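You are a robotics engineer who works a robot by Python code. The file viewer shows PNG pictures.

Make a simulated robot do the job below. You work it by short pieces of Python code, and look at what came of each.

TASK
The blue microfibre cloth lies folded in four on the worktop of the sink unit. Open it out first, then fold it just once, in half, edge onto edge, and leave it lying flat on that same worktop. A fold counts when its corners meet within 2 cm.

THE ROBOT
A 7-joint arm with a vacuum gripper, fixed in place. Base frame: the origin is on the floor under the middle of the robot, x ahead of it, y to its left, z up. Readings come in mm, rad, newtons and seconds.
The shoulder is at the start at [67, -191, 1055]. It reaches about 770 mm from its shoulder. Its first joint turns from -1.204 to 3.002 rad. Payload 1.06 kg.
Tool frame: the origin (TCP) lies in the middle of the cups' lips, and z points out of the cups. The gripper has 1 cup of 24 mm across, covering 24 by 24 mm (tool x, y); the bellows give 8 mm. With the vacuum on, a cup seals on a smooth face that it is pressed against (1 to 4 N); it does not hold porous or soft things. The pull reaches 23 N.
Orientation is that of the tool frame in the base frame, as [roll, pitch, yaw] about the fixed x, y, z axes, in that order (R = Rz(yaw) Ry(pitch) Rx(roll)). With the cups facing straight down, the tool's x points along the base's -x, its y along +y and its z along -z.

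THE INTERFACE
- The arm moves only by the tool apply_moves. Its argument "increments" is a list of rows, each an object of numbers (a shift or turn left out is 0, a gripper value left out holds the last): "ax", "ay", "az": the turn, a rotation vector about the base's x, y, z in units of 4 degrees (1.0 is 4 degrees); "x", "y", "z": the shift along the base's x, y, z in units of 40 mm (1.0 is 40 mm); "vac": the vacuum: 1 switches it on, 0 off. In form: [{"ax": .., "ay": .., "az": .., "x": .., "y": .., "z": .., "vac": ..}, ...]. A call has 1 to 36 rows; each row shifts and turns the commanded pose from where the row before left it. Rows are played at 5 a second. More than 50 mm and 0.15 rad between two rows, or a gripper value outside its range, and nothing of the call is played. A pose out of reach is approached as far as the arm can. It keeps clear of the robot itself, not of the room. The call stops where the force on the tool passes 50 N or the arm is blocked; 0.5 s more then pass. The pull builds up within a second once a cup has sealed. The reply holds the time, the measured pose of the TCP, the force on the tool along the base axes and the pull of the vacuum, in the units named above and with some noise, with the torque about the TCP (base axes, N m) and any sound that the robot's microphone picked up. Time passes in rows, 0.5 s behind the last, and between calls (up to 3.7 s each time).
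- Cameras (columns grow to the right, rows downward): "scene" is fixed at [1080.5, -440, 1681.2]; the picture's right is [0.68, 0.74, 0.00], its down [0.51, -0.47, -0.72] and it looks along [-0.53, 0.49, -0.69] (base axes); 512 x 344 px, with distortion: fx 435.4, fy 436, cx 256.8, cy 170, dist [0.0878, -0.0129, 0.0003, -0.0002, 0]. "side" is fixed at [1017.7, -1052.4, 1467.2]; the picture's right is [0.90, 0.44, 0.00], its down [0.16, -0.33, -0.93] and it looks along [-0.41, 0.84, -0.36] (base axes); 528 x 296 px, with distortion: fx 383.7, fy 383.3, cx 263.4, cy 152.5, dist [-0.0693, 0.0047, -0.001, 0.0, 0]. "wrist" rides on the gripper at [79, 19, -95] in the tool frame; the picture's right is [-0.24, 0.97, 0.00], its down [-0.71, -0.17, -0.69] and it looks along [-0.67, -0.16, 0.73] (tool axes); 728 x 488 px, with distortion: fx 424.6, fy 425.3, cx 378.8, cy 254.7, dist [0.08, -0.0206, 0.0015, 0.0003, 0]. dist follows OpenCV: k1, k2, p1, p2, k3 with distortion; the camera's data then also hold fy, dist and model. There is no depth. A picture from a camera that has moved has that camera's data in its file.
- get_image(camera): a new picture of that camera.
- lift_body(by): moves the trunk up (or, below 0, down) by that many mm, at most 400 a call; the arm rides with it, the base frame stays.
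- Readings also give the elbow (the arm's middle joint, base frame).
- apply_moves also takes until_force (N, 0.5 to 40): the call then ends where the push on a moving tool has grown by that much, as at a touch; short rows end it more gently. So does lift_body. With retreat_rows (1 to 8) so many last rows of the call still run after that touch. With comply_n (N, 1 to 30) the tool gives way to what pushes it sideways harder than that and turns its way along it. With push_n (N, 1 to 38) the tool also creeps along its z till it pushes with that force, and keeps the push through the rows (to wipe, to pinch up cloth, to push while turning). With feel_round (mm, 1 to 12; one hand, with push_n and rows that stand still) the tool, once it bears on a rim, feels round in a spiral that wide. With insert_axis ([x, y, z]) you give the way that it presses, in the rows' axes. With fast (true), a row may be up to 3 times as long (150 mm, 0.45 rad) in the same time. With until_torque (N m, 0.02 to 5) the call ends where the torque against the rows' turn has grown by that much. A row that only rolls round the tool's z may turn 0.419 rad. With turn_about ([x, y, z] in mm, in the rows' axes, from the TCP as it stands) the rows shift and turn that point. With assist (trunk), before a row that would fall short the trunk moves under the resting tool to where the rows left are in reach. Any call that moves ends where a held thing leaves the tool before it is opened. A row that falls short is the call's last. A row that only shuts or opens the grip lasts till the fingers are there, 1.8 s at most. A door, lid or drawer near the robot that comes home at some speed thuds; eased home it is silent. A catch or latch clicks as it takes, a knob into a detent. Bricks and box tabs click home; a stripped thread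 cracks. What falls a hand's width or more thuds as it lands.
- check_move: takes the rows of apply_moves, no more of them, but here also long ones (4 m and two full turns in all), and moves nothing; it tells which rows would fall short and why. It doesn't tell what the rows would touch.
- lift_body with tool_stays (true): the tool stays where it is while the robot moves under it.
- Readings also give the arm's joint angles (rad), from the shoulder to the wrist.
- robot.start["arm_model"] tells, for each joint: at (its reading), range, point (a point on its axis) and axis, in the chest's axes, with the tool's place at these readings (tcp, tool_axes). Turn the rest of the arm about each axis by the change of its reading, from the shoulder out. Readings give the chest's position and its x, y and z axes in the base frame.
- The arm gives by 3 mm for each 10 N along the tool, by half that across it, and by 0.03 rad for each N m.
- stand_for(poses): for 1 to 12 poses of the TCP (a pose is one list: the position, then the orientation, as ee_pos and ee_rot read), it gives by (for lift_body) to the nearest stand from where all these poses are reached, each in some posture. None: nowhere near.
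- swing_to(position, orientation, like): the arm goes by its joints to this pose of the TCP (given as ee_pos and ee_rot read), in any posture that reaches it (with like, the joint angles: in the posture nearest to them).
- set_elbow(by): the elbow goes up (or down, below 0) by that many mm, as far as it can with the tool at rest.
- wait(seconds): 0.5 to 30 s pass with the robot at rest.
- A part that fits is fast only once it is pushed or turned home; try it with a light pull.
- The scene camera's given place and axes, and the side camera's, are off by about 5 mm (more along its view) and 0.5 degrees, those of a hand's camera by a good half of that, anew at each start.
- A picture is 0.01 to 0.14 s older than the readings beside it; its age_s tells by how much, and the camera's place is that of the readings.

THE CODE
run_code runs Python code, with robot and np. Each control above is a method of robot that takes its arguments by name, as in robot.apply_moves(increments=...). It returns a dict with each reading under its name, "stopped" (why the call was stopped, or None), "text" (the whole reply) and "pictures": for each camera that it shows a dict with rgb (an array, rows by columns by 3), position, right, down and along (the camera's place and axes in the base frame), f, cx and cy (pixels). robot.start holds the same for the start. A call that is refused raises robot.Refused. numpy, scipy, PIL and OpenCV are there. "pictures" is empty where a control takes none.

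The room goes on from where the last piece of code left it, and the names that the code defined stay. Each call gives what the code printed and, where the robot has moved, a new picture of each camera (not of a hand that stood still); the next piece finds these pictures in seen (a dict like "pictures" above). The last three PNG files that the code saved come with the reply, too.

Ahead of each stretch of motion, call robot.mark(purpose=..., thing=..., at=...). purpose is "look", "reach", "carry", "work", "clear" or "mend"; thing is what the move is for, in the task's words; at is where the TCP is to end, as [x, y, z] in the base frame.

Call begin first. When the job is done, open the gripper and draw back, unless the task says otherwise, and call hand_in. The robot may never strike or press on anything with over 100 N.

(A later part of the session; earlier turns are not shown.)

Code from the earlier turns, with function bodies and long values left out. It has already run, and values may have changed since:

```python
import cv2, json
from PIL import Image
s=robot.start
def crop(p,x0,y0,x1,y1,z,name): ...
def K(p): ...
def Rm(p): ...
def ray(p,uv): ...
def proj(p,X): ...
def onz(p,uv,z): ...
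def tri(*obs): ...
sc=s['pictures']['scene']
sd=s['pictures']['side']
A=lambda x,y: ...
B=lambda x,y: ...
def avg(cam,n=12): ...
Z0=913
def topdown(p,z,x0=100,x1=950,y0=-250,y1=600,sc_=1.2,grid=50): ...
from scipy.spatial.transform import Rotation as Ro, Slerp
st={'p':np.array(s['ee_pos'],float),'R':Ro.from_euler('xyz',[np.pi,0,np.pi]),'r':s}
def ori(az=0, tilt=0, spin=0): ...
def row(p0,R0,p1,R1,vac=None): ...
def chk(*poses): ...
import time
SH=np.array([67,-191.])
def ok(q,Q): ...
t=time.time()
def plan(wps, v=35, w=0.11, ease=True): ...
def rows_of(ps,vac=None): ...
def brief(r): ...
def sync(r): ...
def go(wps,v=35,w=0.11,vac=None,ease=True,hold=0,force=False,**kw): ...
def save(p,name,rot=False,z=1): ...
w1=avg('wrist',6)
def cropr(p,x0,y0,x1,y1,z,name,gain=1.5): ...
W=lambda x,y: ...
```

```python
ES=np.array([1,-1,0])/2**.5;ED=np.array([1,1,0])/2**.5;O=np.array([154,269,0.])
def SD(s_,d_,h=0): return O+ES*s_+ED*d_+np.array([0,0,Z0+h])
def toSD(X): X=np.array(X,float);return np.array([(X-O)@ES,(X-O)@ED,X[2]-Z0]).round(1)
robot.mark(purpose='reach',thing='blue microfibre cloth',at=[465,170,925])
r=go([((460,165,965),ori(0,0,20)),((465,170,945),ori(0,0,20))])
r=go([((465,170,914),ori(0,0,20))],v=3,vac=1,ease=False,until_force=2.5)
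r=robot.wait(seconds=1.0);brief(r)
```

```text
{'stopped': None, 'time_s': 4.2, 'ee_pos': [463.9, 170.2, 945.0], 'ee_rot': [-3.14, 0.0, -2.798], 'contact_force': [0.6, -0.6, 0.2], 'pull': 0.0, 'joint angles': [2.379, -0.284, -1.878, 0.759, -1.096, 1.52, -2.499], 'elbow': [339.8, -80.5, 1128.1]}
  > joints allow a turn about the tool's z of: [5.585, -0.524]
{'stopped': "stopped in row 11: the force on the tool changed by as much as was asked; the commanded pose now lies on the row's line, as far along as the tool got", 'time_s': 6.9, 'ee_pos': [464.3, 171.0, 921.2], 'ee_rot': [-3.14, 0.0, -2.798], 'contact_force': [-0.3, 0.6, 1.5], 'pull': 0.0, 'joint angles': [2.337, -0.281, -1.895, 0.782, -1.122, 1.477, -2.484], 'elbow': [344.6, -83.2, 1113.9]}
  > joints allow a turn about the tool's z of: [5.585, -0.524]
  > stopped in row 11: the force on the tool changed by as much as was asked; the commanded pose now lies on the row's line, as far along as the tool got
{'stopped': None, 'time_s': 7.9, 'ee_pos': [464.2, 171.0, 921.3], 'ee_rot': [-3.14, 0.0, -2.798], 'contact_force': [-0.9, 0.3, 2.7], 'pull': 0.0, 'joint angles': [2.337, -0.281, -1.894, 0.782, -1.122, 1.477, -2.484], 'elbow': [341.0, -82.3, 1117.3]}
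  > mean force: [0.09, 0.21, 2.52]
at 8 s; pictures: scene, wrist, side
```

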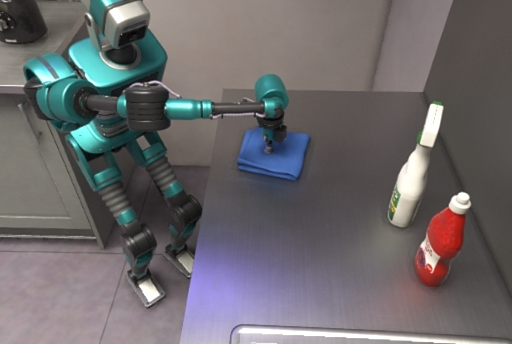

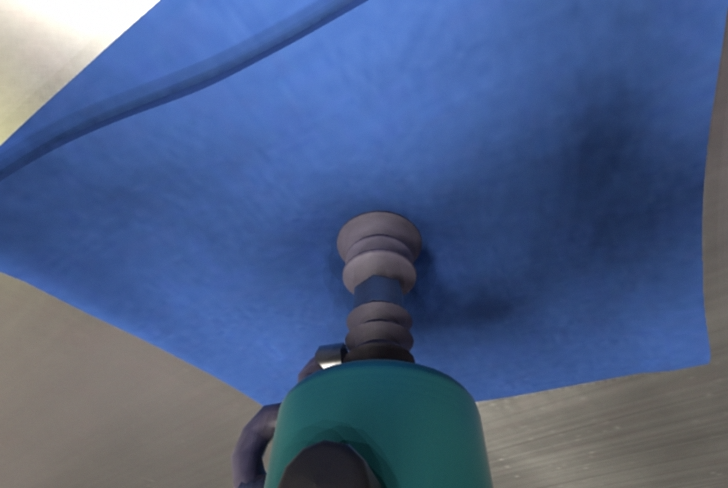

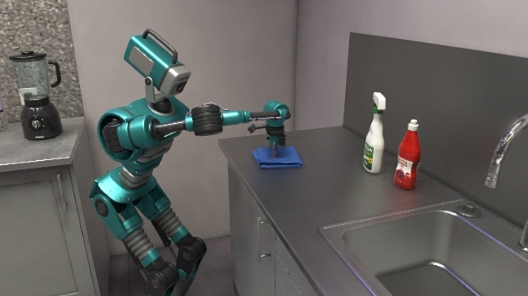

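```python
def topSD(p,h=3,s0=50,s1=650,d0=-100,d1=420,k=1.8,grid=50,gain=1.0):
    ss=np.arange(s0,s1,1/k);ds=np.arange(d1,d0,-1/k)
    S,D=np.meshgrid(ss,ds);P=O+S.reshape(-1,1)*ES+D.reshape(-1,1)*ED+[0,0,Z0+h]
    c=(P-p['position'])@Rm(p).T
    x=c[:,0]/c[:,2];y=c[:,1]/c[:,2];r2=x*x+y*y;k1,k2,p1,p2,k3=p['dist'];f=1+k1*r2+k2*r2*r2
    u=(x*f+2*p1*x*y+p2*(r2+2*x*x))*p['f']+p['cx'];v=(y*f+p1*(r2+2*y*y)+2*p2*x*y)*p['fy']+p['cy']
    bad=(c[:,2]<=0)|(r2>2);u[bad]=-9
    im=cv2.remap(p['rgb'],u.reshape(S.shape).astype('f4'),v.reshape(S.shape).astype('f4'),cv2.INTER_CUBIC)
    im=np.clip(im*float(gain),0,255).astype('u1');ov=im.copy()
    for g in range(int(np.ceil(s0/grid))*grid,s1,grid):
        a=int((g-s0)*k);cv2.line(ov,(a,0),(a,im.shape[0]),(255,255,0),1)
        for o in(im,ov):cv2.putText(o,str(g),(a+2,12),0,.45,(255,255,0),1)
    for g in range(int(np.ceil(d0/grid))*grid,d1,grid):
        a=int((d1-g)*k);cv2.line(ov,(0,a),(im.shape[1],a),(255,255,0),1)
        for o in(im,ov):cv2.putText(o,str(g),(2,a-2),0,.45,(255,255,0),1)
    return cv2.addWeighted(im,.8,ov,.2,0)
def look(h=3,n=6,wr=True):
    global SC,SI,WR
    SC=avg('scene',n);SI=avg('side',n)
    a=np.clip(SC['rgb'][90:270,170:400]*1.25,0,255).astype('u1');b=np.clip(SI['rgb'][105:225,210:363]*1.25,0,255).astype('u1')
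    a=cv2.resize(a,(920,720),interpolation=cv2.INTER_CUBIC);b=cv2.resize(b,(918,720),interpolation=cv2.INTER_CUBIC)
    Image.fromarray(np.hstack([a,b])).save('a.png')
    Image.fromarray(topSD(SC,h,gain=1.25)).save('b.png')
    if wr: WR=avg('wrist',3);save(WR,'c.png',True,1.5)
# pixel helpers for a.png
PA=lambda x,y:(170+(x+.5)/4-.5,90+(y+.5)/4-.5)
PB=lambda x,y:(210+(x-920+.5)/6-.5,105+(y+.5)/6-.5)
PW=lambda x,y:(727-((x+.5)/1.5-.5),487-((y+.5)/1.5-.5))
print(toSD(st['p']))
tgt=SD(292,108,8)
robot.mark(purpose='carry',thing='blue microfibre cloth',at=tgt.tolist())
r=go([(tgt,ori(0,0,26))],v=6)
print(r['wrist_torque'])
look(15)
```

```text
[288.7 150.1   8.2]
{'stopped': None, 'time_s': 10.0, 'ee_pos': [438.0, 139.3, 921.2], 'ee_rot': [3.139, 0.006, -2.688], 'contact_force': [0.5, 0.7, 3.2], 'pull': 0.0, 'joint angles': [2.375, -0.12, -1.862, 1.1, -1.164, 1.417, -2.447], 'elbow': [353.4, -129.5, 1133.3]}
  > joints allow a turn about the tool's z of: [5.76, -0.524]
[0.0, 0.01, 0.03]
at 10 s; pictures: scene, wrist, side, a.png, b.png, c.png
```

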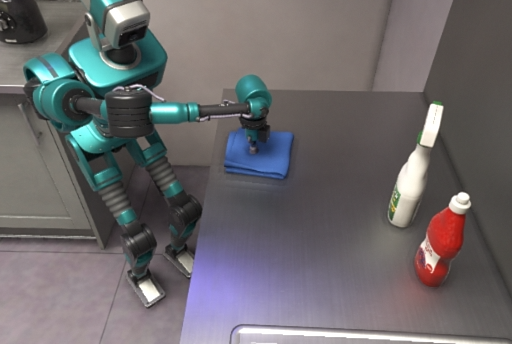

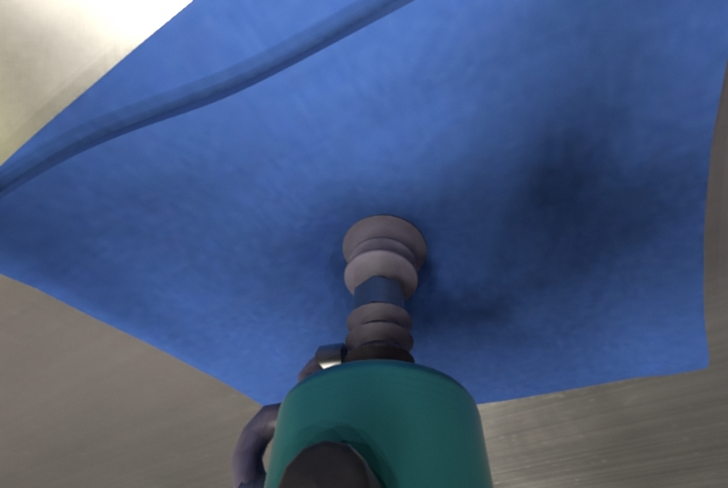

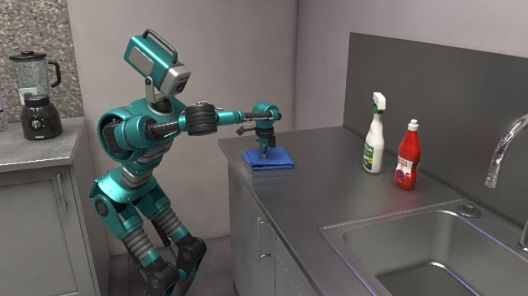

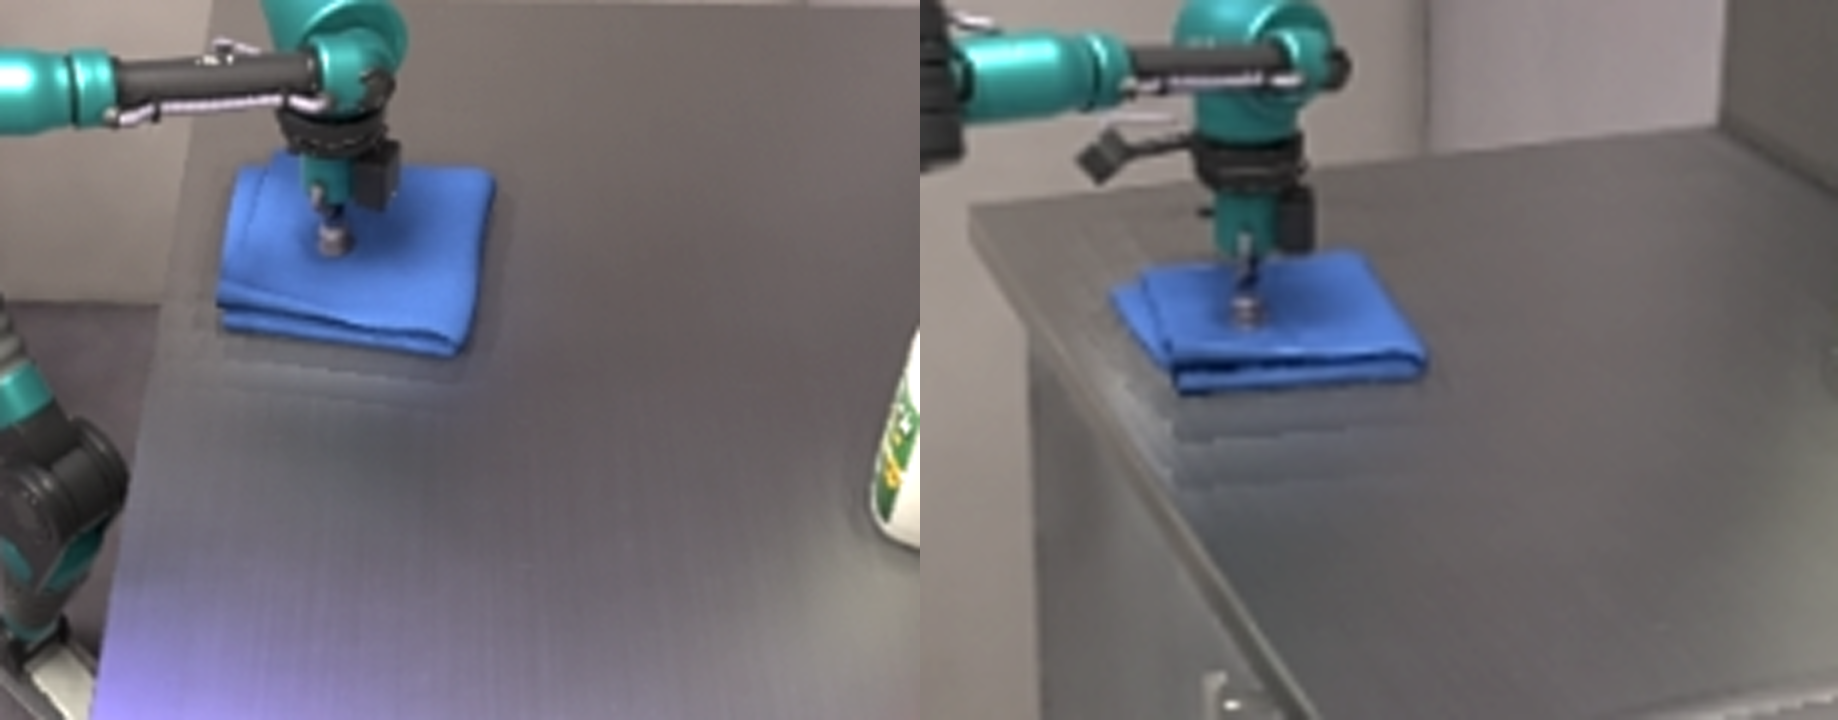

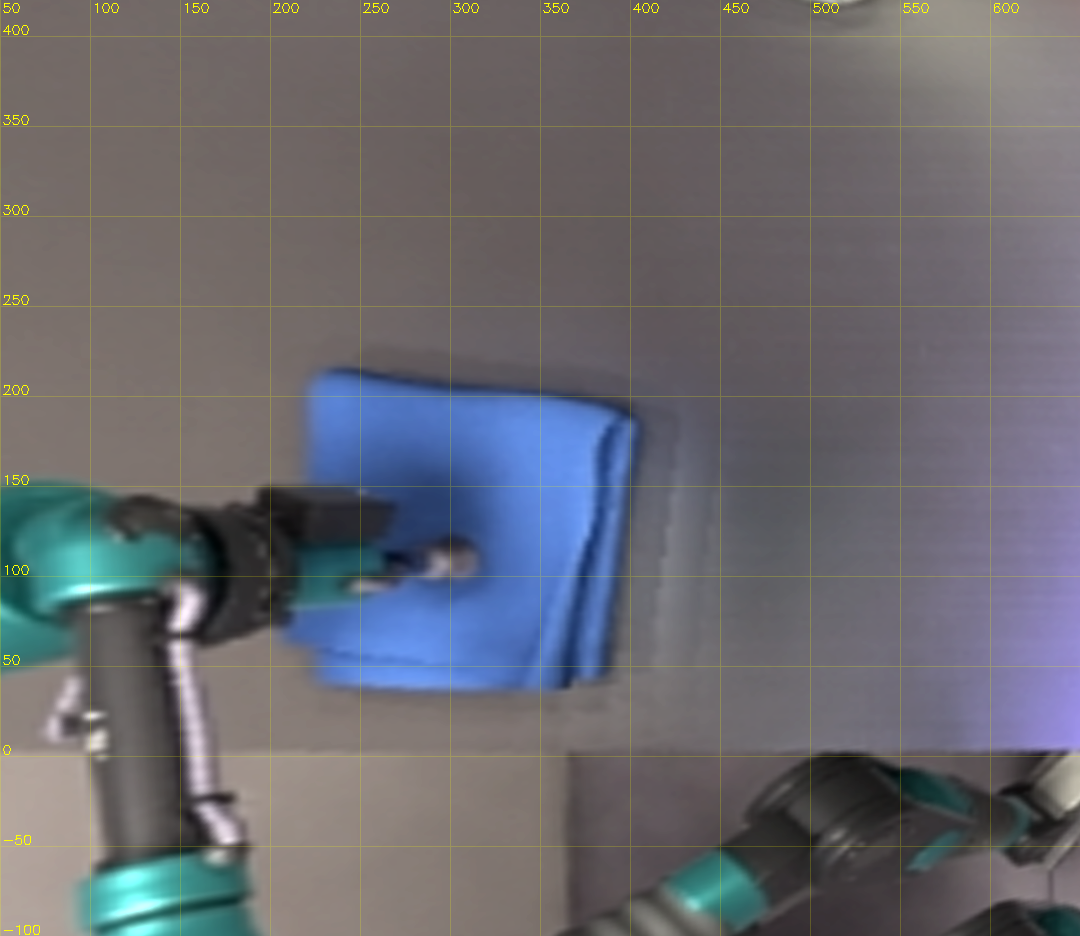

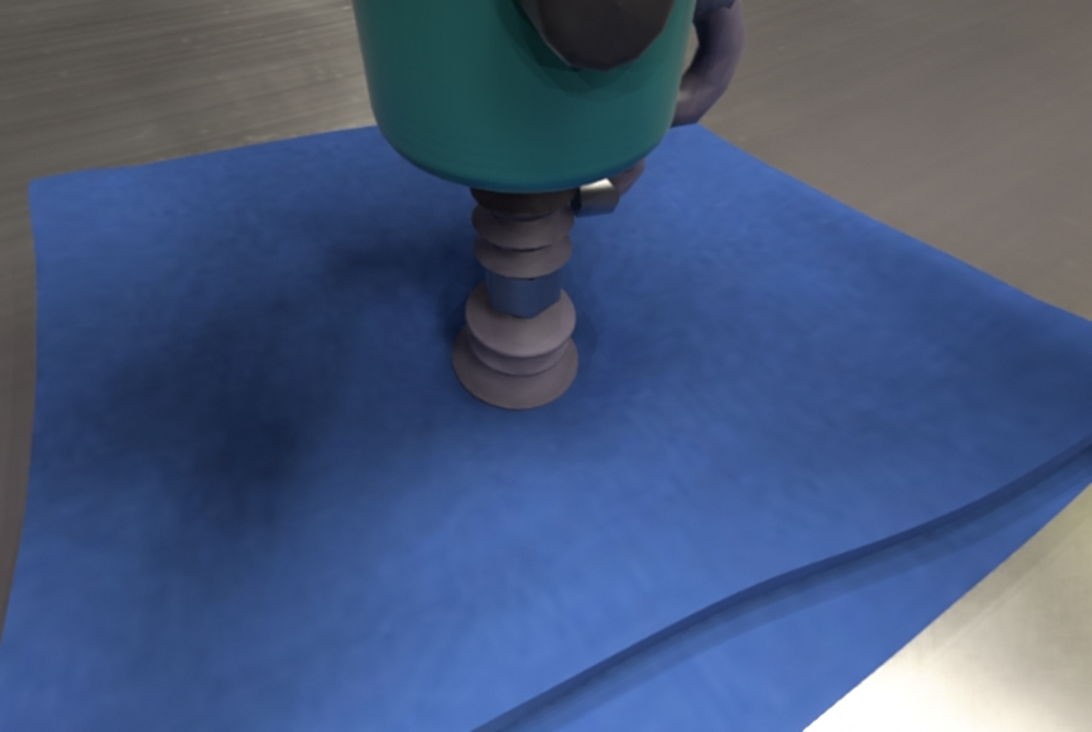

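```python
import shutil,os,importlib.util,sys
print(sys.version,os.cpu_count(),[ (c,shutil.which(c)) for c in ('gcc','cc','g++','clang')],[(m,bool(importlib.util.find_spec(m))) for m in ('numba','matplotlib')])
import scipy;print(np.__version__,scipy.__version__)
# door handle and the worktop's lip
print('handle',toSD(tri((s['pictures']['wrist'],(482,168)),(sd,(260,218)))[0]),tri((s['pictures']['wrist'],(482,168)),(sd,(260,218))))
print('handle',toSD(tri((s['pictures']['wrist'],(482,168)),(w1,(56,198)))[0]),tri((s['pictures']['wrist'],(482,168)),(w1,(56,198))))
crop(SI,205,130,325,296,6,'a.png');crop(SI,228,95,298,175,12,'b.png')
```

```text
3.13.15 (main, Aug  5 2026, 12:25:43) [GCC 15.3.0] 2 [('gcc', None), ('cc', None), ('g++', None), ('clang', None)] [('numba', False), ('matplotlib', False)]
2.3.5 1.16.1
handle [555.7   2.8 -74. ] (array([ 548.9, -122. ,  839. ]), [np.float64(1.3), np.float64(1.3)])
handle [555.2   1.  -76.7] (array([ 547.3, -122.9,  836.3]), [np.float64(1.9), np.float64(1.9)])
at 10 s; pictures: a.png, b.png
```

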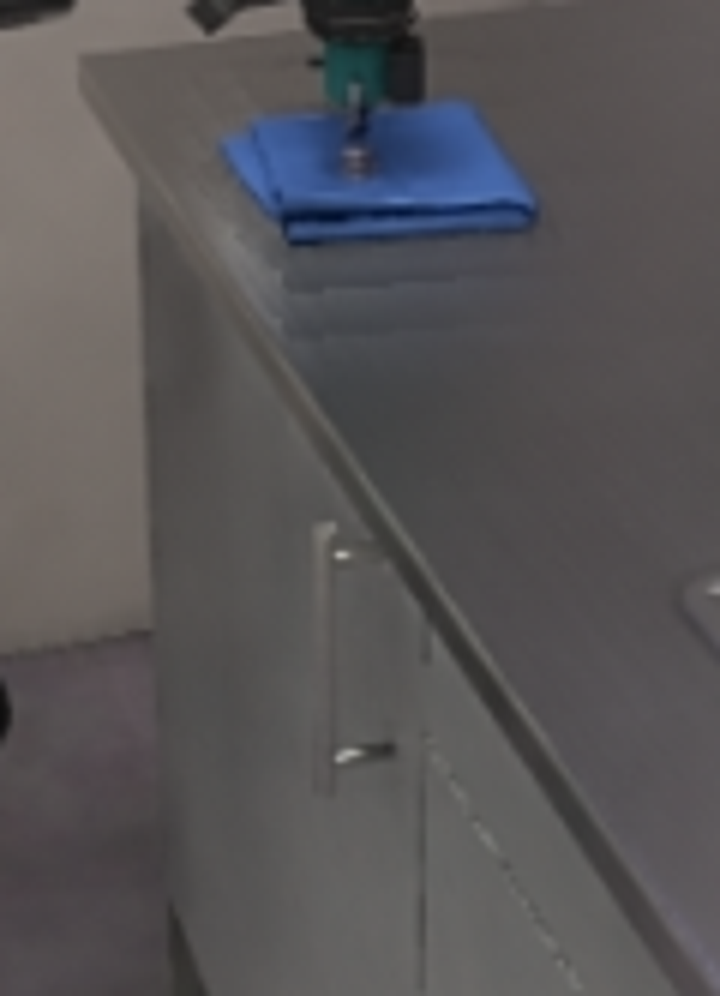

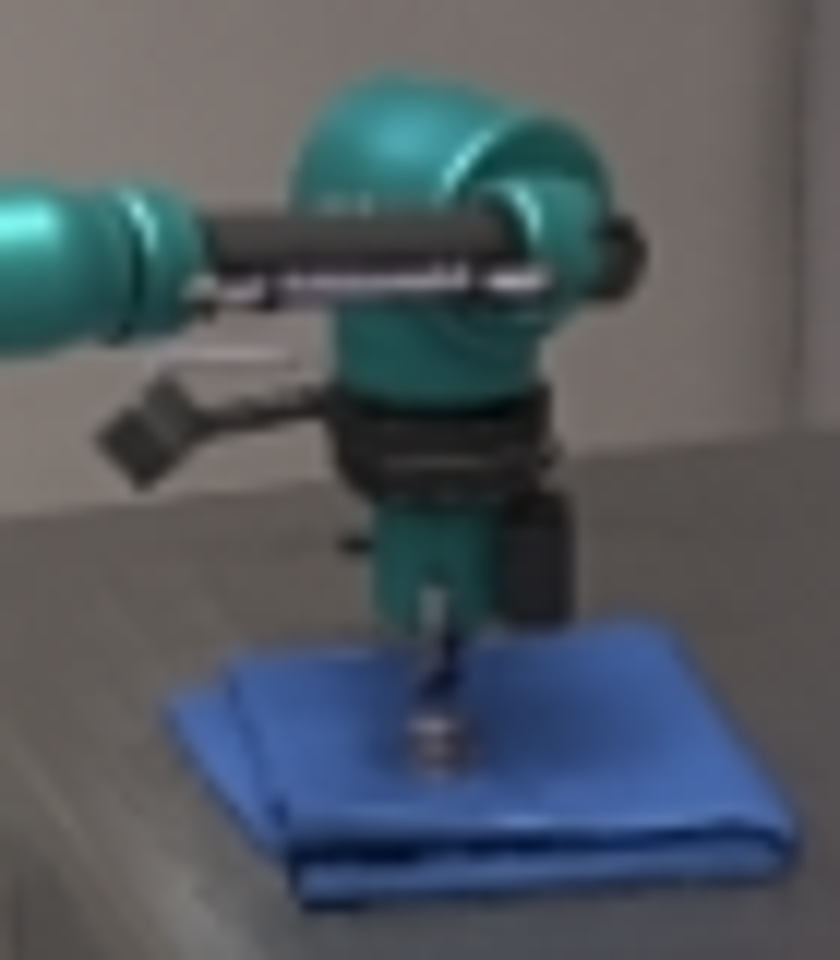

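```python
src=r'''
import numpy as np, cv2
from scipy.spatial import cKDTree
from scipy.spatial.transform import Rotation as Ro, Slerp
def nrm(a): return np.sqrt(np.einsum('...i,...i',a,a))
def dot(a,b): return np.einsum('...i,...i',a,b)
def cross(a,b): return np.stack([a[:,1]*b[:,2]-a[:,2]*b[:,1],a[:,2]*b[:,0]-a[:,0]*b[:,2],a[:,0]*b[:,1]-a[:,1]*b[:,0]],1)
CYL=[(0,18,12),(18,49,7),(49,90,18.5),(90,124,35),(124,225,42)]
def tool_sdf(q):
    a=-q[:,2];r=np.hypot(q[:,0],q[:,1])+1e-9;best=np.full(len(q),1e9);n=np.zeros_like(q)
    for a0,a1,R in CYL:
        m=(a0+a1)/2;da=np.abs(a-m)-(a1-a0)/2;dr=r-R;pa=np.maximum(da,0);pr=np.maximum(dr,0);o=np.hypot(pa,pr)
        d=o+np.minimum(np.maximum(da,dr),0);ins=o<1e-9
        na=np.where(ins,da>dr,pa/(o+1e-12))*np.sign(a-m);nr=np.where(ins,da<=dr,pr/(o+1e-12))
        k=d<best;best=np.where(k,d,best);n[k]=np.stack([nr*q[:,0]/r,nr*q[:,1]/r,-na],1)[k]
    c=q-np.array([-29,0,-70.]);e=np.abs(c)-np.array([14,14,21.]);pe=np.maximum(e,0);o=nrm(pe);d=o+np.minimum(e.max(1),0)
    nn=np.where((o<1e-9)[:,None],e==e.max(1)[:,None],pe/(o[:,None]+1e-12))*np.sign(c);k=d<best;best=np.where(k,d,best);n[k]=nn[k]
    return best,n
def T(az=90,tilt=0,spin=90):
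    a=np.radians(az);ax=np.array([np.sin(a),-np.cos(a),0])
    return Ro.from_rotvec(ax*np.radians(tilt))*Ro.from_euler('z',spin,degrees=True)*Ro.from_euler('xyz',[np.pi,0,np.pi])
class Cloth:
    def __init__(s,N=21,L=325,Lg=15,mt=.3,mc=.5,mu=.9,th=4.,dt=.0016,shear=.3):
        s.N,s.L,s.mt,s.mc,s.mu,s.th,s.dt,s.shear=N,L,mt,mc,mu,th,dt,shear;s.h=L/(N-1);s.B=9810*Lg**3/s.h**4
        g=np.linspace(0,L,N);s.uv=np.stack(np.meshgrid(g,g,indexing='ij'),-1)
        s.x=np.concatenate([s.uv,np.full((N,N,1),th/2)],-1);s.v=np.zeros_like(s.x)
        I=np.arange(N*N).reshape(N,N);a,b,c,d=I[:-1,:-1].ravel(),I[1:,:-1].ravel(),I[1:,1:].ravel(),I[:-1,1:].ravel()
        s.tri=np.r_[np.stack([a,b,c],1),np.stack([a,c,d],1)];s.tuv=s.uv.reshape(-1,2)[s.tri].mean(1)
        e=np.r_[np.stack([I[:-1].ravel(),I[1:].ravel()],1),np.stack([I[:,:-1].ravel(),I[:,1:].ravel()],1),np.stack([a,c],1)]
        s.sp=np.r_[np.stack([I.ravel()]*2,1),e]
        s.p=np.array([300,-200,300.]);s.R=T();s.k=0;s.pin=None;s.frames=[];s.t=0
    def cand(s):
        X=s.x.reshape(-1,3);C=X[s.tri].mean(1)
        m=cKDTree(X).sparse_distance_matrix(cKDTree(C),s.h*.75+s.th+2,output_type='ndarray');i,j=m['i'],m['j']
        k=nrm(s.uv.reshape(-1,2)[i]-s.tuv[j])>s.h*1.3;i,j=i[k],j[k];t=s.tri[j]
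        n,d,w=s.geo(X,i,t);k=(w.min(1)>-.35)&(np.abs(d)<s.th+6);s.ci,s.ct,s.cs=i[k],t[k],np.sign(d[k])
    def geo(s,X,i,t):
        A=X[t[:,0]];e1=X[t[:,1]]-A;e2=X[t[:,2]]-A;q=X[i]-A;n=cross(e1,e2);n/=nrm(n)[:,None]+1e-9
        a,b,c,u,v=dot(e1,e1),dot(e1,e2),dot(e2,e2),dot(q,e1),dot(q,e2);D=a*c-b*b+1e-9;w1=(c*u-b*v)/D;w2=(a*v-b*u)/D
        return n,dot(q,n),np.stack([1-w1-w2,w1,w2],1)
    def step(s,p,R):
        dt,h,x,v,N=s.dt,s.h,s.x,s.v,s.N;M=N*N
        a=np.zeros_like(x);a[...,2]=-9810;y=x+v*.004
        c=(y[:-2]-2*y[1:-1]+y[2:])*s.B;a[:-2]-=c;a[1:-1]+=2*c;a[2:]-=c
        c=(y[:,:-2]-2*y[:,1:-1]+y[:,2:])*s.B;a[:,:-2]-=c;a[:,1:-1]+=2*c;a[:,2:]-=c
        c=(y[:-1,:-1]+y[1:,1:]-y[1:,:-1]-y[:-1,1:])*s.B;a[:-1,:-1]-=c;a[1:,1:]-=c;a[1:,:-1]+=c;a[:-1,1:]+=c
        z=x+(v*(1-3*dt)+a*dt)*dt
        def con(P,Q,L,k=1):
            d=Q-P;d*=(.5*k*(1-L/(nrm(d)+1e-9)))[...,None];P+=d;Q-=d
        for o in (0,1):
            con(z[o:-1:2,:-1],z[o+1::2,1:],h*2**.5,s.shear);con(z[o:-1:2,1:],z[o+1::2,:-1],h*2**.5,s.shear)
        for o in (0,1):
            con(z[o:-1:2],z[o+1::2],h);con(z[:,o:-1:2],z[:,o+1::2],h)
        Z=z.reshape(-1,3);X=x.reshape(-1,3)
        if s.k%6==0:s.cand()
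        s.k+=1
        if len(s.ci):
            n,d,w=s.geo(Z,s.ci,s.ct);pen=s.th-d*s.cs;k=(pen>0)&(w.min(1)>-.06)&(pen<s.th*1.6)
            if k.any():
                i,t,n,w,pen=s.ci[k],s.ct[k],n[k]*s.cs[k,None],w[k],np.minimum(pen[k],.5);D=Z-X
                r=D[i]-np.einsum('ij,ijk->ik',w,D[t]);r-=n*dot(r,n)[:,None]
                c=n*pen[:,None]-r*np.minimum(1,s.mc*pen/(nrm(r)+1e-9))[:,None]
                cnt=np.bincount(i,minlength=M)+np.bincount(t.ravel(),np.abs(w).ravel(),M)
                c/=(cnt[i]+(w*w*cnt[t]).sum(1))[:,None]
                for q in range(3):Z[:,q]+=np.bincount(i,c[:,q],M)-np.bincount(t.ravel(),(w*c[:,q:q+1]).ravel(),M)
        Rm=R.as_matrix();R0=s.R.as_matrix()
        if s.pin is None:
            q=(Z-p)@Rm;near=(q[:,2]<18)&(np.hypot(q[:,0],q[:,1])<62)
            if near.any():
                sp=s.sp[near[s.sp[:,0]]];S=(Z[sp[:,0]]+Z[sp[:,1]])/2;q=(S-p)@Rm;d,n=tool_sdf(q);pen=s.th/2-d;k=pen>0
                if k.any():
                    sp,q,n,pen=sp[k],q[k],n[k]@Rm.T,np.minimum(pen[k],1.5);D=Z-X
                    r=(D[sp[:,0]]+D[sp[:,1]])/2-(S[k]-(q@R0.T+s.p));r-=n*dot(r,n)[:,None]
                    c=n*pen[:,None]-r*np.minimum(1,s.mu*pen/(nrm(r)+1e-9))[:,None];cnt=np.bincount(sp.ravel(),minlength=M)
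                    c/=((cnt[sp[:,0]]+cnt[sp[:,1]])/2)[:,None]
                    for q in range(3):Z[:,q]+=np.bincount(sp.ravel(),np.repeat(c[:,q],2),M)
        e=np.stack([10-Z[:,1],np.abs(Z[:,2]+25)-15],1);pe=np.maximum(e,0);o=nrm(pe);d=o+np.minimum(e.max(1),0)-10;pen=s.th/2-d;k=pen>0
        if k.any():
            n=np.stack([0*o,-pe[:,0],pe[:,1]*np.sign(Z[:,2]+25)],1)[k]/(o[k,None]+1e-9);pen=pen[k];r=(Z-X)[k];r-=n*dot(r,n)[:,None]
            Z[k]+=n*pen[:,None]-r*np.minimum(1,s.mt*pen/(nrm(r)+1e-9))[:,None]
        if s.pin is not None: Z[s.pin[0]]=s.pin[1]@Rm.T+p
        s.v=(z-x)/dt;s.x=z;s.p,s.R=p,R;s.t+=dt
    def move(s,p=None,R=None,v=150,t=None,snap=1):
        p0,R0=s.p,s.R;p=p0 if p is None else np.array(p,float);R=R0 if R is None else R
        if t is None:t=max(nrm(p-p0)/v,(R*R0.inv()).magnitude()/(v/150),.05)
        n=int(t/s.dt);Rs=Slerp([0,n],Ro.concatenate([R0,R]))(np.arange(1,n+1))
        for i in range(n):
            s.step(p0+(p-p0)*(i+1)/n,Rs[i])
            if snap and (i+1)*snap//n>i*snap//n:s.snap()
    def put(s,p,R=None): s.p=np.array(p,float);s.R=s.R if R is None else R
    def snap(s): s.frames.append((s.x.copy(),s.p.copy(),s.R))
    def grab(s,r=13,sel=None):
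        X=s.x.reshape(-1,3);k=nrm(X[:,:2]-s.p[:2])<r
        if sel is not None:k&=sel.ravel()
        k=np.where(k)[0];s.pin=(k,(X[k]-s.p)@s.R.as_matrix());return len(k)
    def fold(s,ax,at,gap,side):
        x=s.x;t=(x[...,ax]-at)*side;zc=gap;r=zc-x[...,2];arc=np.pi*r.mean();th=np.clip((t+arc/2)/arc,0,1)*np.pi
        rest=np.maximum(t-arc/2,0);k=t>-arc/2
        x[...,ax]=np.where(k,at+side*(-arc/2+r*np.sin(th)-rest),x[...,ax]);x[...,2]=np.where(k,zc-r*np.cos(th),x[...,2])
    def corners(s): return s.x[[0,0,-1,-1],[0,-1,0,-1]].round()
    def draw(s,fr,view,W=300,c=(320,130,0),k=.55):
        x,p,R=fr;az,el=np.radians(view);a=-np.array([np.cos(az)*np.cos(el),np.sin(az)*np.cos(el),np.sin(el)]);r=np.array([-np.sin(az),np.cos(az),0]);d=np.cross(a,r)
        P=lambda X:np.stack([(X-c)@r*k+W/2,(X-c)@d*k+W/2],-1)*8
        im=np.full((W,W,3),235,'u1');cv2.fillPoly(im,[P(np.array([[0,0,0],[700,0,0],[700,600,0],[0,600,0.]])).astype('i4')],(190,190,190),8,3)
        V=x.reshape(-1,3)[s.tri];n=cross(V[:,1]-V[:,0],V[:,2]-V[:,0]);n/=nrm(n)[:,None];it=[]
        for V_,n_,u in zip(V,n,s.tuv):
            f=.5+.5*abs(n_@np.array([.3,-.3,.9]));col=np.array((60,110,240) if n_@a<0 else (250,160,50))*f
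            if min(u.min(),s.L-u.max())<s.h:col=col*.65
            it.append((V_.mean(0)@a,V_,col))
        Rm=R.as_matrix();an=np.linspace(0,2*np.pi,9)
        for a0,a1,rr in CYL[:4]:
            for b0 in np.linspace(a0,a1,4)[:-1]:
                b1=b0+(a1-a0)/3
                for t0,t1 in zip(an[:-1],an[1:]):
                    Q=np.array([[rr*np.cos(t),rr*np.sin(t),-b] for t,b in((t0,b0),(t1,b0),(t1,b1),(t0,b1))])@Rm.T+p;it.append((Q.mean(0)@a,Q,np.array((30,120+30*np.cos(t0),90))))
        it.sort(key=lambda e:-e[0])
        for _,V_,col in it:cv2.fillConvexPoly(im,P(V_).astype('i4'),tuple(map(int,col)),8,3)
        return im
    def sheet(s,views=((-25,30),(-90,89.9)),n=6,**kw):
        idx=np.unique(np.linspace(0,len(s.frames)-1,n).round().astype(int))
        rows=[np.hstack([s.draw(s.frames[i],v,**kw) for i in idx]+[np.zeros((kw.get('W',300),kw.get('W',300),3),'u1')]*(n-len(idx))) for v in views]
        return np.vstack(rows)
'''
open('mycloth.py','w').write(src)
import importlib;sys.path.insert(0,os.getcwd());import mycloth;importlib.reload(mycloth);from mycloth import Cloth,T
import copy
def quarter(**kw):
    c=Cloth(**kw);c.fold(0,162.5,5.,-1);c.x[...,0]=325-c.x[...,0]   # hinge 1 toward +s
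    c.fold(1,157,12.,1);c.x[...,1]*=1
    c.x[...,0]+=210;c.x[...,1]+=20
    return c
c=Cloth();c.fold(0,162.5,5,1);c.move(t=.3,snap=0);c.fold(1,155,13,1);c.x[...,0]+=210;c.x[...,1]+=5
t=time.time();c.move(t=1.0);print(time.time()-t,c.corners(),c.x[...,2].max())
Q0=copy.deepcopy(c)
Image.fromarray(c.sheet(n=1,W=600,k=1.8,c=np.array((300,80,0)))).save('a.png')
```

```text
3.7739994525909424 [[210.   4.   4.]
 [215. -10. -16.]
 [211.   2.  -1.]
 [215.  -7. -21.]] 20.879595897682503
at 10 s; pictures: a.png
```

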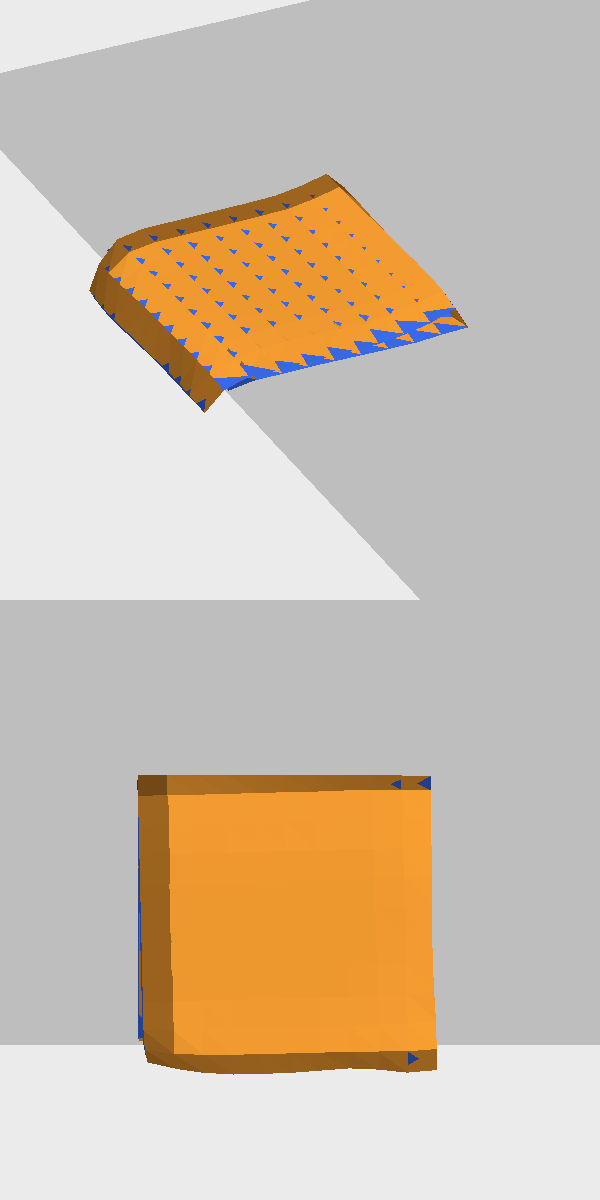

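```python
src+=r'''
def _draw(s,fr,view,W=300,c=(320,130,0),k=.55):
    x,p,R=fr;c=np.array(c);az,el=np.radians(view);a=-np.array([np.cos(az)*np.cos(el),np.sin(az)*np.cos(el),np.sin(el)]);r=np.array([-np.sin(az),np.cos(az),0]);d=np.cross(a,r)
    P=lambda X:np.stack([(X-c)@r*k+W/2,(X-c)@d*k+W/2],-1)
    im=np.full((W,W,3),235,'u1');cv2.fillPoly(im,[(8*P(np.array([[0,0,0],[700,0,0],[700,600,0],[0,600,0.]]))).astype('i4')],(190,190,190),8,3)
    n=int(s.L*k*1.8);g=np.linspace(0,s.N-1,n);Wm=np.maximum(0,1-np.abs(g[:,None]-np.arange(s.N)))
    X=np.einsum('ai,ibk->abk',Wm,np.einsum('bj,ijk->ibk',Wm,x));nn=np.cross(np.gradient(X,axis=0),np.gradient(X,axis=1));nn/=nrm(nn)[...,None]+1e-9
    col=np.where((nn@a<0)[...,None],(60,110,240),(250,160,50))*(.45+.55*np.abs(nn@np.array([.35,-.35,.87])))[...,None]
    e=max(2,int(n*4/s.L));col[:e]*=.3;col[-e:]*=.3;col[:,:e]*=.3;col[:,-e:]*=.3
    X=[X.reshape(-1,3)];col=[col.reshape(-1,3)];Rm=R.as_matrix()
    for a0,a1,rr in CYL[:4]:
        t,b=np.meshgrid(np.linspace(0,2*np.pi,int(rr*k*10)),np.linspace(a0,a1,int((a1-a0)*k*1.6)));t,b=t.ravel(),b.ravel()
        X.append(np.stack([rr*np.cos(t),rr*np.sin(t),-b],1)@Rm.T+p);col.append(np.stack([30+0*t,130+40*np.cos(t),90+0*t],1))
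    X=np.vstack(X);col=np.vstack(col);o=np.argsort(-(X@a));u=P(X[o]).round().astype(int);m=(u>=0).all(1)&(u<W).all(1)
    im[u[m,1],u[m,0]]=col[o][m];return im
Cloth.draw=_draw
'''
open('mycloth.py','w').write(src);importlib.reload(mycloth);from mycloth import Cloth,T
def mkq(**kw):
    c=Cloth(**kw);c.fold(0,162.5,5,1);c.move(t=.2,snap=0);c.fold(1,155,13,1);c.x[...,0]+=210;c.x[...,1]+=30;c.move(t=.5,snap=0);c.x[...,1]-=28;c.move(t=.3,snap=0);return c
Q0=mkq(Lg=20);print(Q0.corners())
c=copy.deepcopy(Q0);c.put((290,-4,-40),T(90,110,0))
c.move((290,-4,28),v=150);c.move((290,40,55),T(90,105,0));c.move((290,100,100),T(90,95,0));c.move((290,170,110),T(90,85,0),v=200);c.move((290,250,70),T(90,70,0),v=200);c.move((290,330,40),T(90,65,0),v=200);c.move((290,370,80),v=200);c.move(t=.3)
print(c.corners());Image.fromarray(c.sheet(n=8,W=240,k=.5,c=(300,160,20))).save('a.png')
```

```text
Traceback (most recent call last):
  File "code12", line 19, in <module>
    open('mycloth.py','w').write(src);importlib.reload(mycloth);from mycloth import Cloth,T
                                      ~~~~~~~~~~~~~~~~^^^^^^^^^
ImportError: module mycloth not in sys.modules
at 10 s; pictures: none, as the robot has not moved
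```

```python
NS={};exec(src,NS);Cloth,T=NS['Cloth'],NS['T']
def mkq(**kw):
    c=Cloth(**kw);c.fold(0,162.5,5,1);c.move(t=.2,snap=0);c.fold(1,155,13,1);c.x[...,0]+=210;c.x[...,1]+=30;c.move(t=.5,snap=0);c.x[...,1]-=28;c.move(t=.3,snap=0);return c
Q0=mkq(Lg=20);print(Q0.corners())
c=copy.deepcopy(Q0);c.put((290,-4,-40),T(90,110,0))
c.move((290,-4,28),v=150);c.move((290,40,55),T(90,105,0));c.move((290,100,100),T(90,95,0));c.move((290,170,110),T(90,85,0),v=200);c.move((290,250,70),T(90,70,0),v=200);c.move((290,330,40),T(90,65,0),v=200);c.move((290,370,80),v=200);c.move(t=.3)
print(c.corners());Image.fromarray(c.sheet(n=8,W=240,k=.5,c=(300,160,20))).save('a.png')
```

```text
[[210.   0.   4.]
 [210. -13. -12.]
 [210.  -0.  -4.]
 [211.  -9. -20.]]
[[210.   2.   8.]
 [210. -11. -10.]
 [209.   2.  -1.]
 [212. -10. -21.]]
at 10 s; pictures: a.png
```

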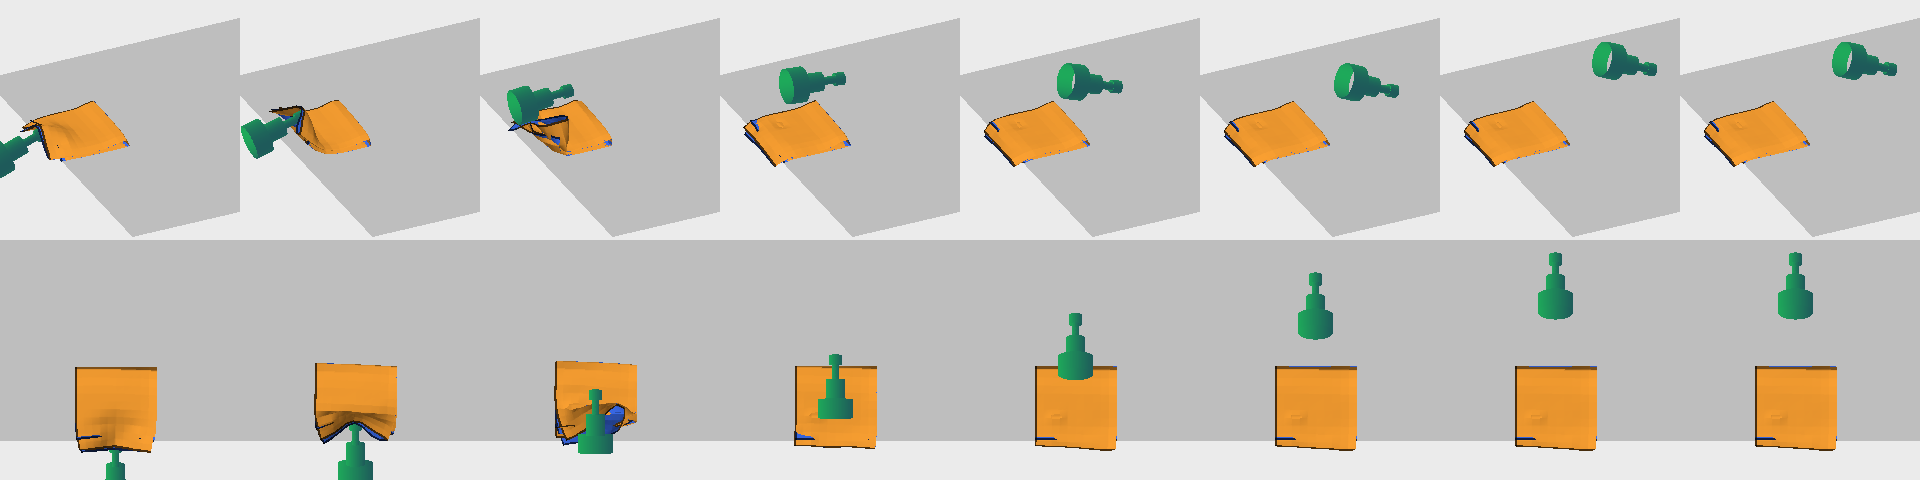

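```python
r=robot.wait(seconds=1.5);print(r['text'].split('\n')[-1])
src=src.replace("s.ci,s.ct,s.cs=i[k],t[k],np.sign(d[k])","""key=(i*4096+j)[k];sg=np.sign(d[k])
        if hasattr(s,'key') and len(s.key):
            o=np.minimum(np.searchsorted(s.key,key),len(s.key)-1);same=(s.key[o]==key)&s.ins[o]&(w.min(1)[k]>-.1);sg=np.where(same,s.cs[o],sg)
        o=np.argsort(key);s.key=key[o];s.ci,s.ct,s.cs=i[k][o],t[k][o],sg[o];s.ins=(w.min(1)[k]>-.1)[o]""").replace("(w.min(1)>-.06)&(pen<s.th*1.6)","(w.min(1)>-.12)&(pen<s.th*2)")
NS={};exec(src,NS);Cloth,T=NS['Cloth'],NS['T']
def mkq(**kw):
    c=Cloth(**kw);c.fold(0,162.5,5.5,1);c.move(t=.2,snap=0);c.fold(1,155,15,1);c.x[...,0]+=210;c.x[...,1]+=30;c.move(t=.5,snap=0);c.x[...,1]-=28;c.move(t=.3,snap=0);return c
Q0=mkq(Lg=20,th=5,mc=.7);print(Q0.corners())
c=copy.deepcopy(Q0);c.put((290,-4,-40),T(90,100,0))
c.move((290,-4,26),v=150);c.move((290,50,28),T(90,90,0));c.move((290,110,30),T(90,78,0));c.move((290,170,40),T(90,75,0),v=200);c.move((290,230,70),T(90,75,0),v=200);c.move((290,300,60),T(90,65,0),v=200);c.move((290,370,60),v=200);c.move(t=.3)
print(c.corners());Image.fromarray(c.sheet(n=8,W=240,k=.5,c=(300,160,20))).save('a.png')
```

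```text
chest axes: [[0.8699, 0.0, -0.4932], [0.0, 1.0, 0.0], [0.4932, 0.0, 0.8699]]
[[210.   1.  -0.]
 [211. -17.  -4.]
 [211.  -1.  -4.]
 [213. -17. -17.]]
[[218.  17.   8.]
 [192. 240.   3.]
 [218.  17.   3.]
 [185. 235.   4.]]
at 12 s; pictures: scene, wrist, side, a.png
```

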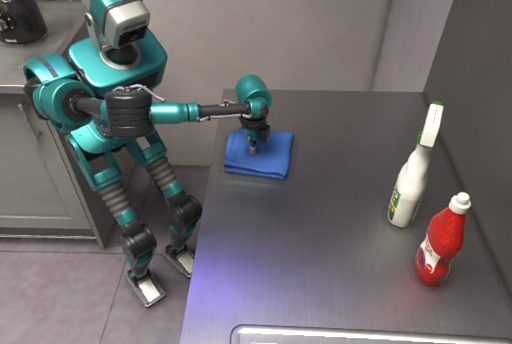

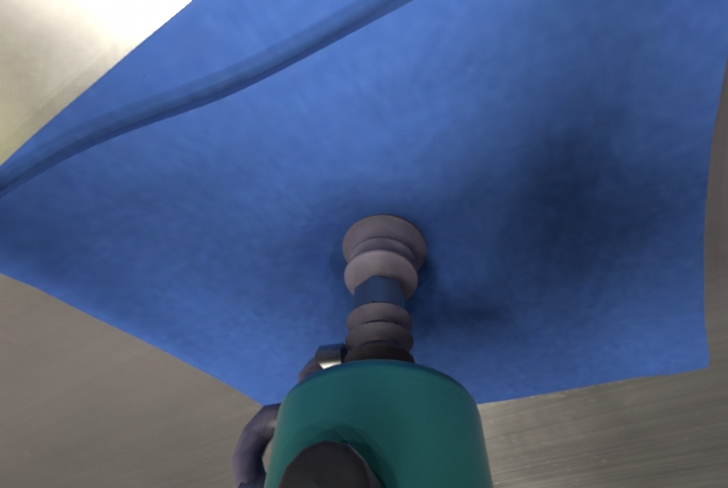

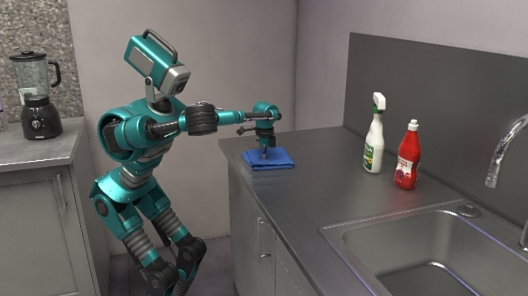

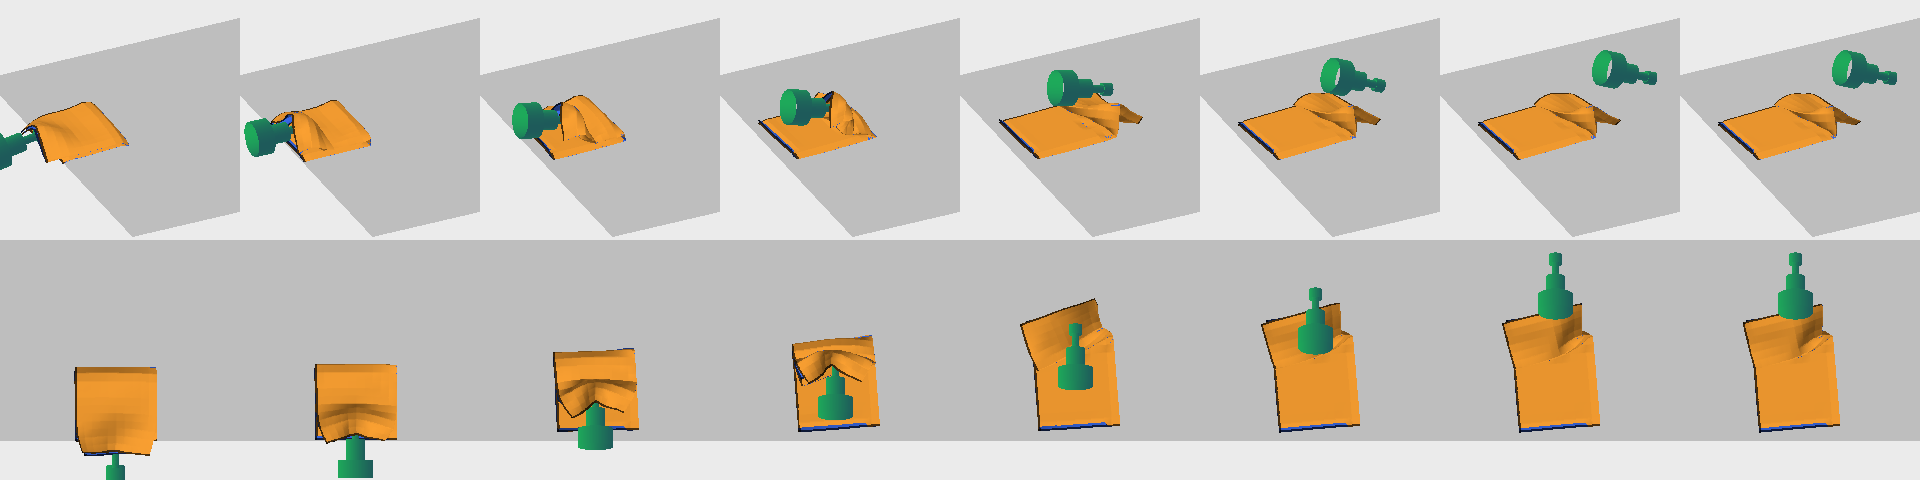

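```python
print([l for l in r['text'].split('\n') if 'force' in l or 'torque' in l])
def mkflat(over,**kw):
    c=Cloth(**kw);c.x[...,0]+=150;
    c.x[...,1]-=over;y=c.x[...,1].copy();k=y<8;a=np.clip((8-y)/14,0,1.3);rest=np.maximum(8-y-14*1.3,0)
    c.x[...,1]=np.where(k,8-14*np.sin(a)-rest*np.cos(1.3),y);c.x[...,2]=np.where(k,2.5-14*(1-np.cos(a))-rest*np.sin(1.3),2.5)
    c.move(t=.4,snap=0);return c
outs=[]
for over in (25,60):
    c=mkflat(over,Lg=20,th=5,mc=.7);m=312
    c.put((m,8,-70-over/2),T(90,100,0));c.move((m,8,-40),snap=0);c.move((m,-3,-25),snap=0)
    c.move((m,-4,26),v=150);c.move((m,50,35),T(90,90,0));c.move((m,110,45),T(90,82,0));c.move((m,170,50),T(90,80,0),v=200);c.move((m,230,45),T(90,75,0),v=200);c.move((m,290,40),T(90,65,0),v=200);c.move((m,340,60),v=200);c.move(t=.3)
    print(c.corners());outs.append(c.sheet(n=8,W=240,k=.5,c=(312,140,20)))
Image.fromarray(np.vstack(outs)).save('a.png')
```

```text
['contact_force: [0.3, 1.7, 2.4]', 'mean force: [0.66, 0.72, 2.51]', 'wrist_torque: [-0.03, 0.01, -0.01]']
[[149. 137.   7.]
 [150. 300.   3.]
 [475. 137.   7.]
 [475. 300.   3.]]
[[150. 248.   7.]
 [150. 280.   3.]
 [475. 247.   7.]
 [475. 279.   3.]]
at 12 s; pictures: a.png
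```

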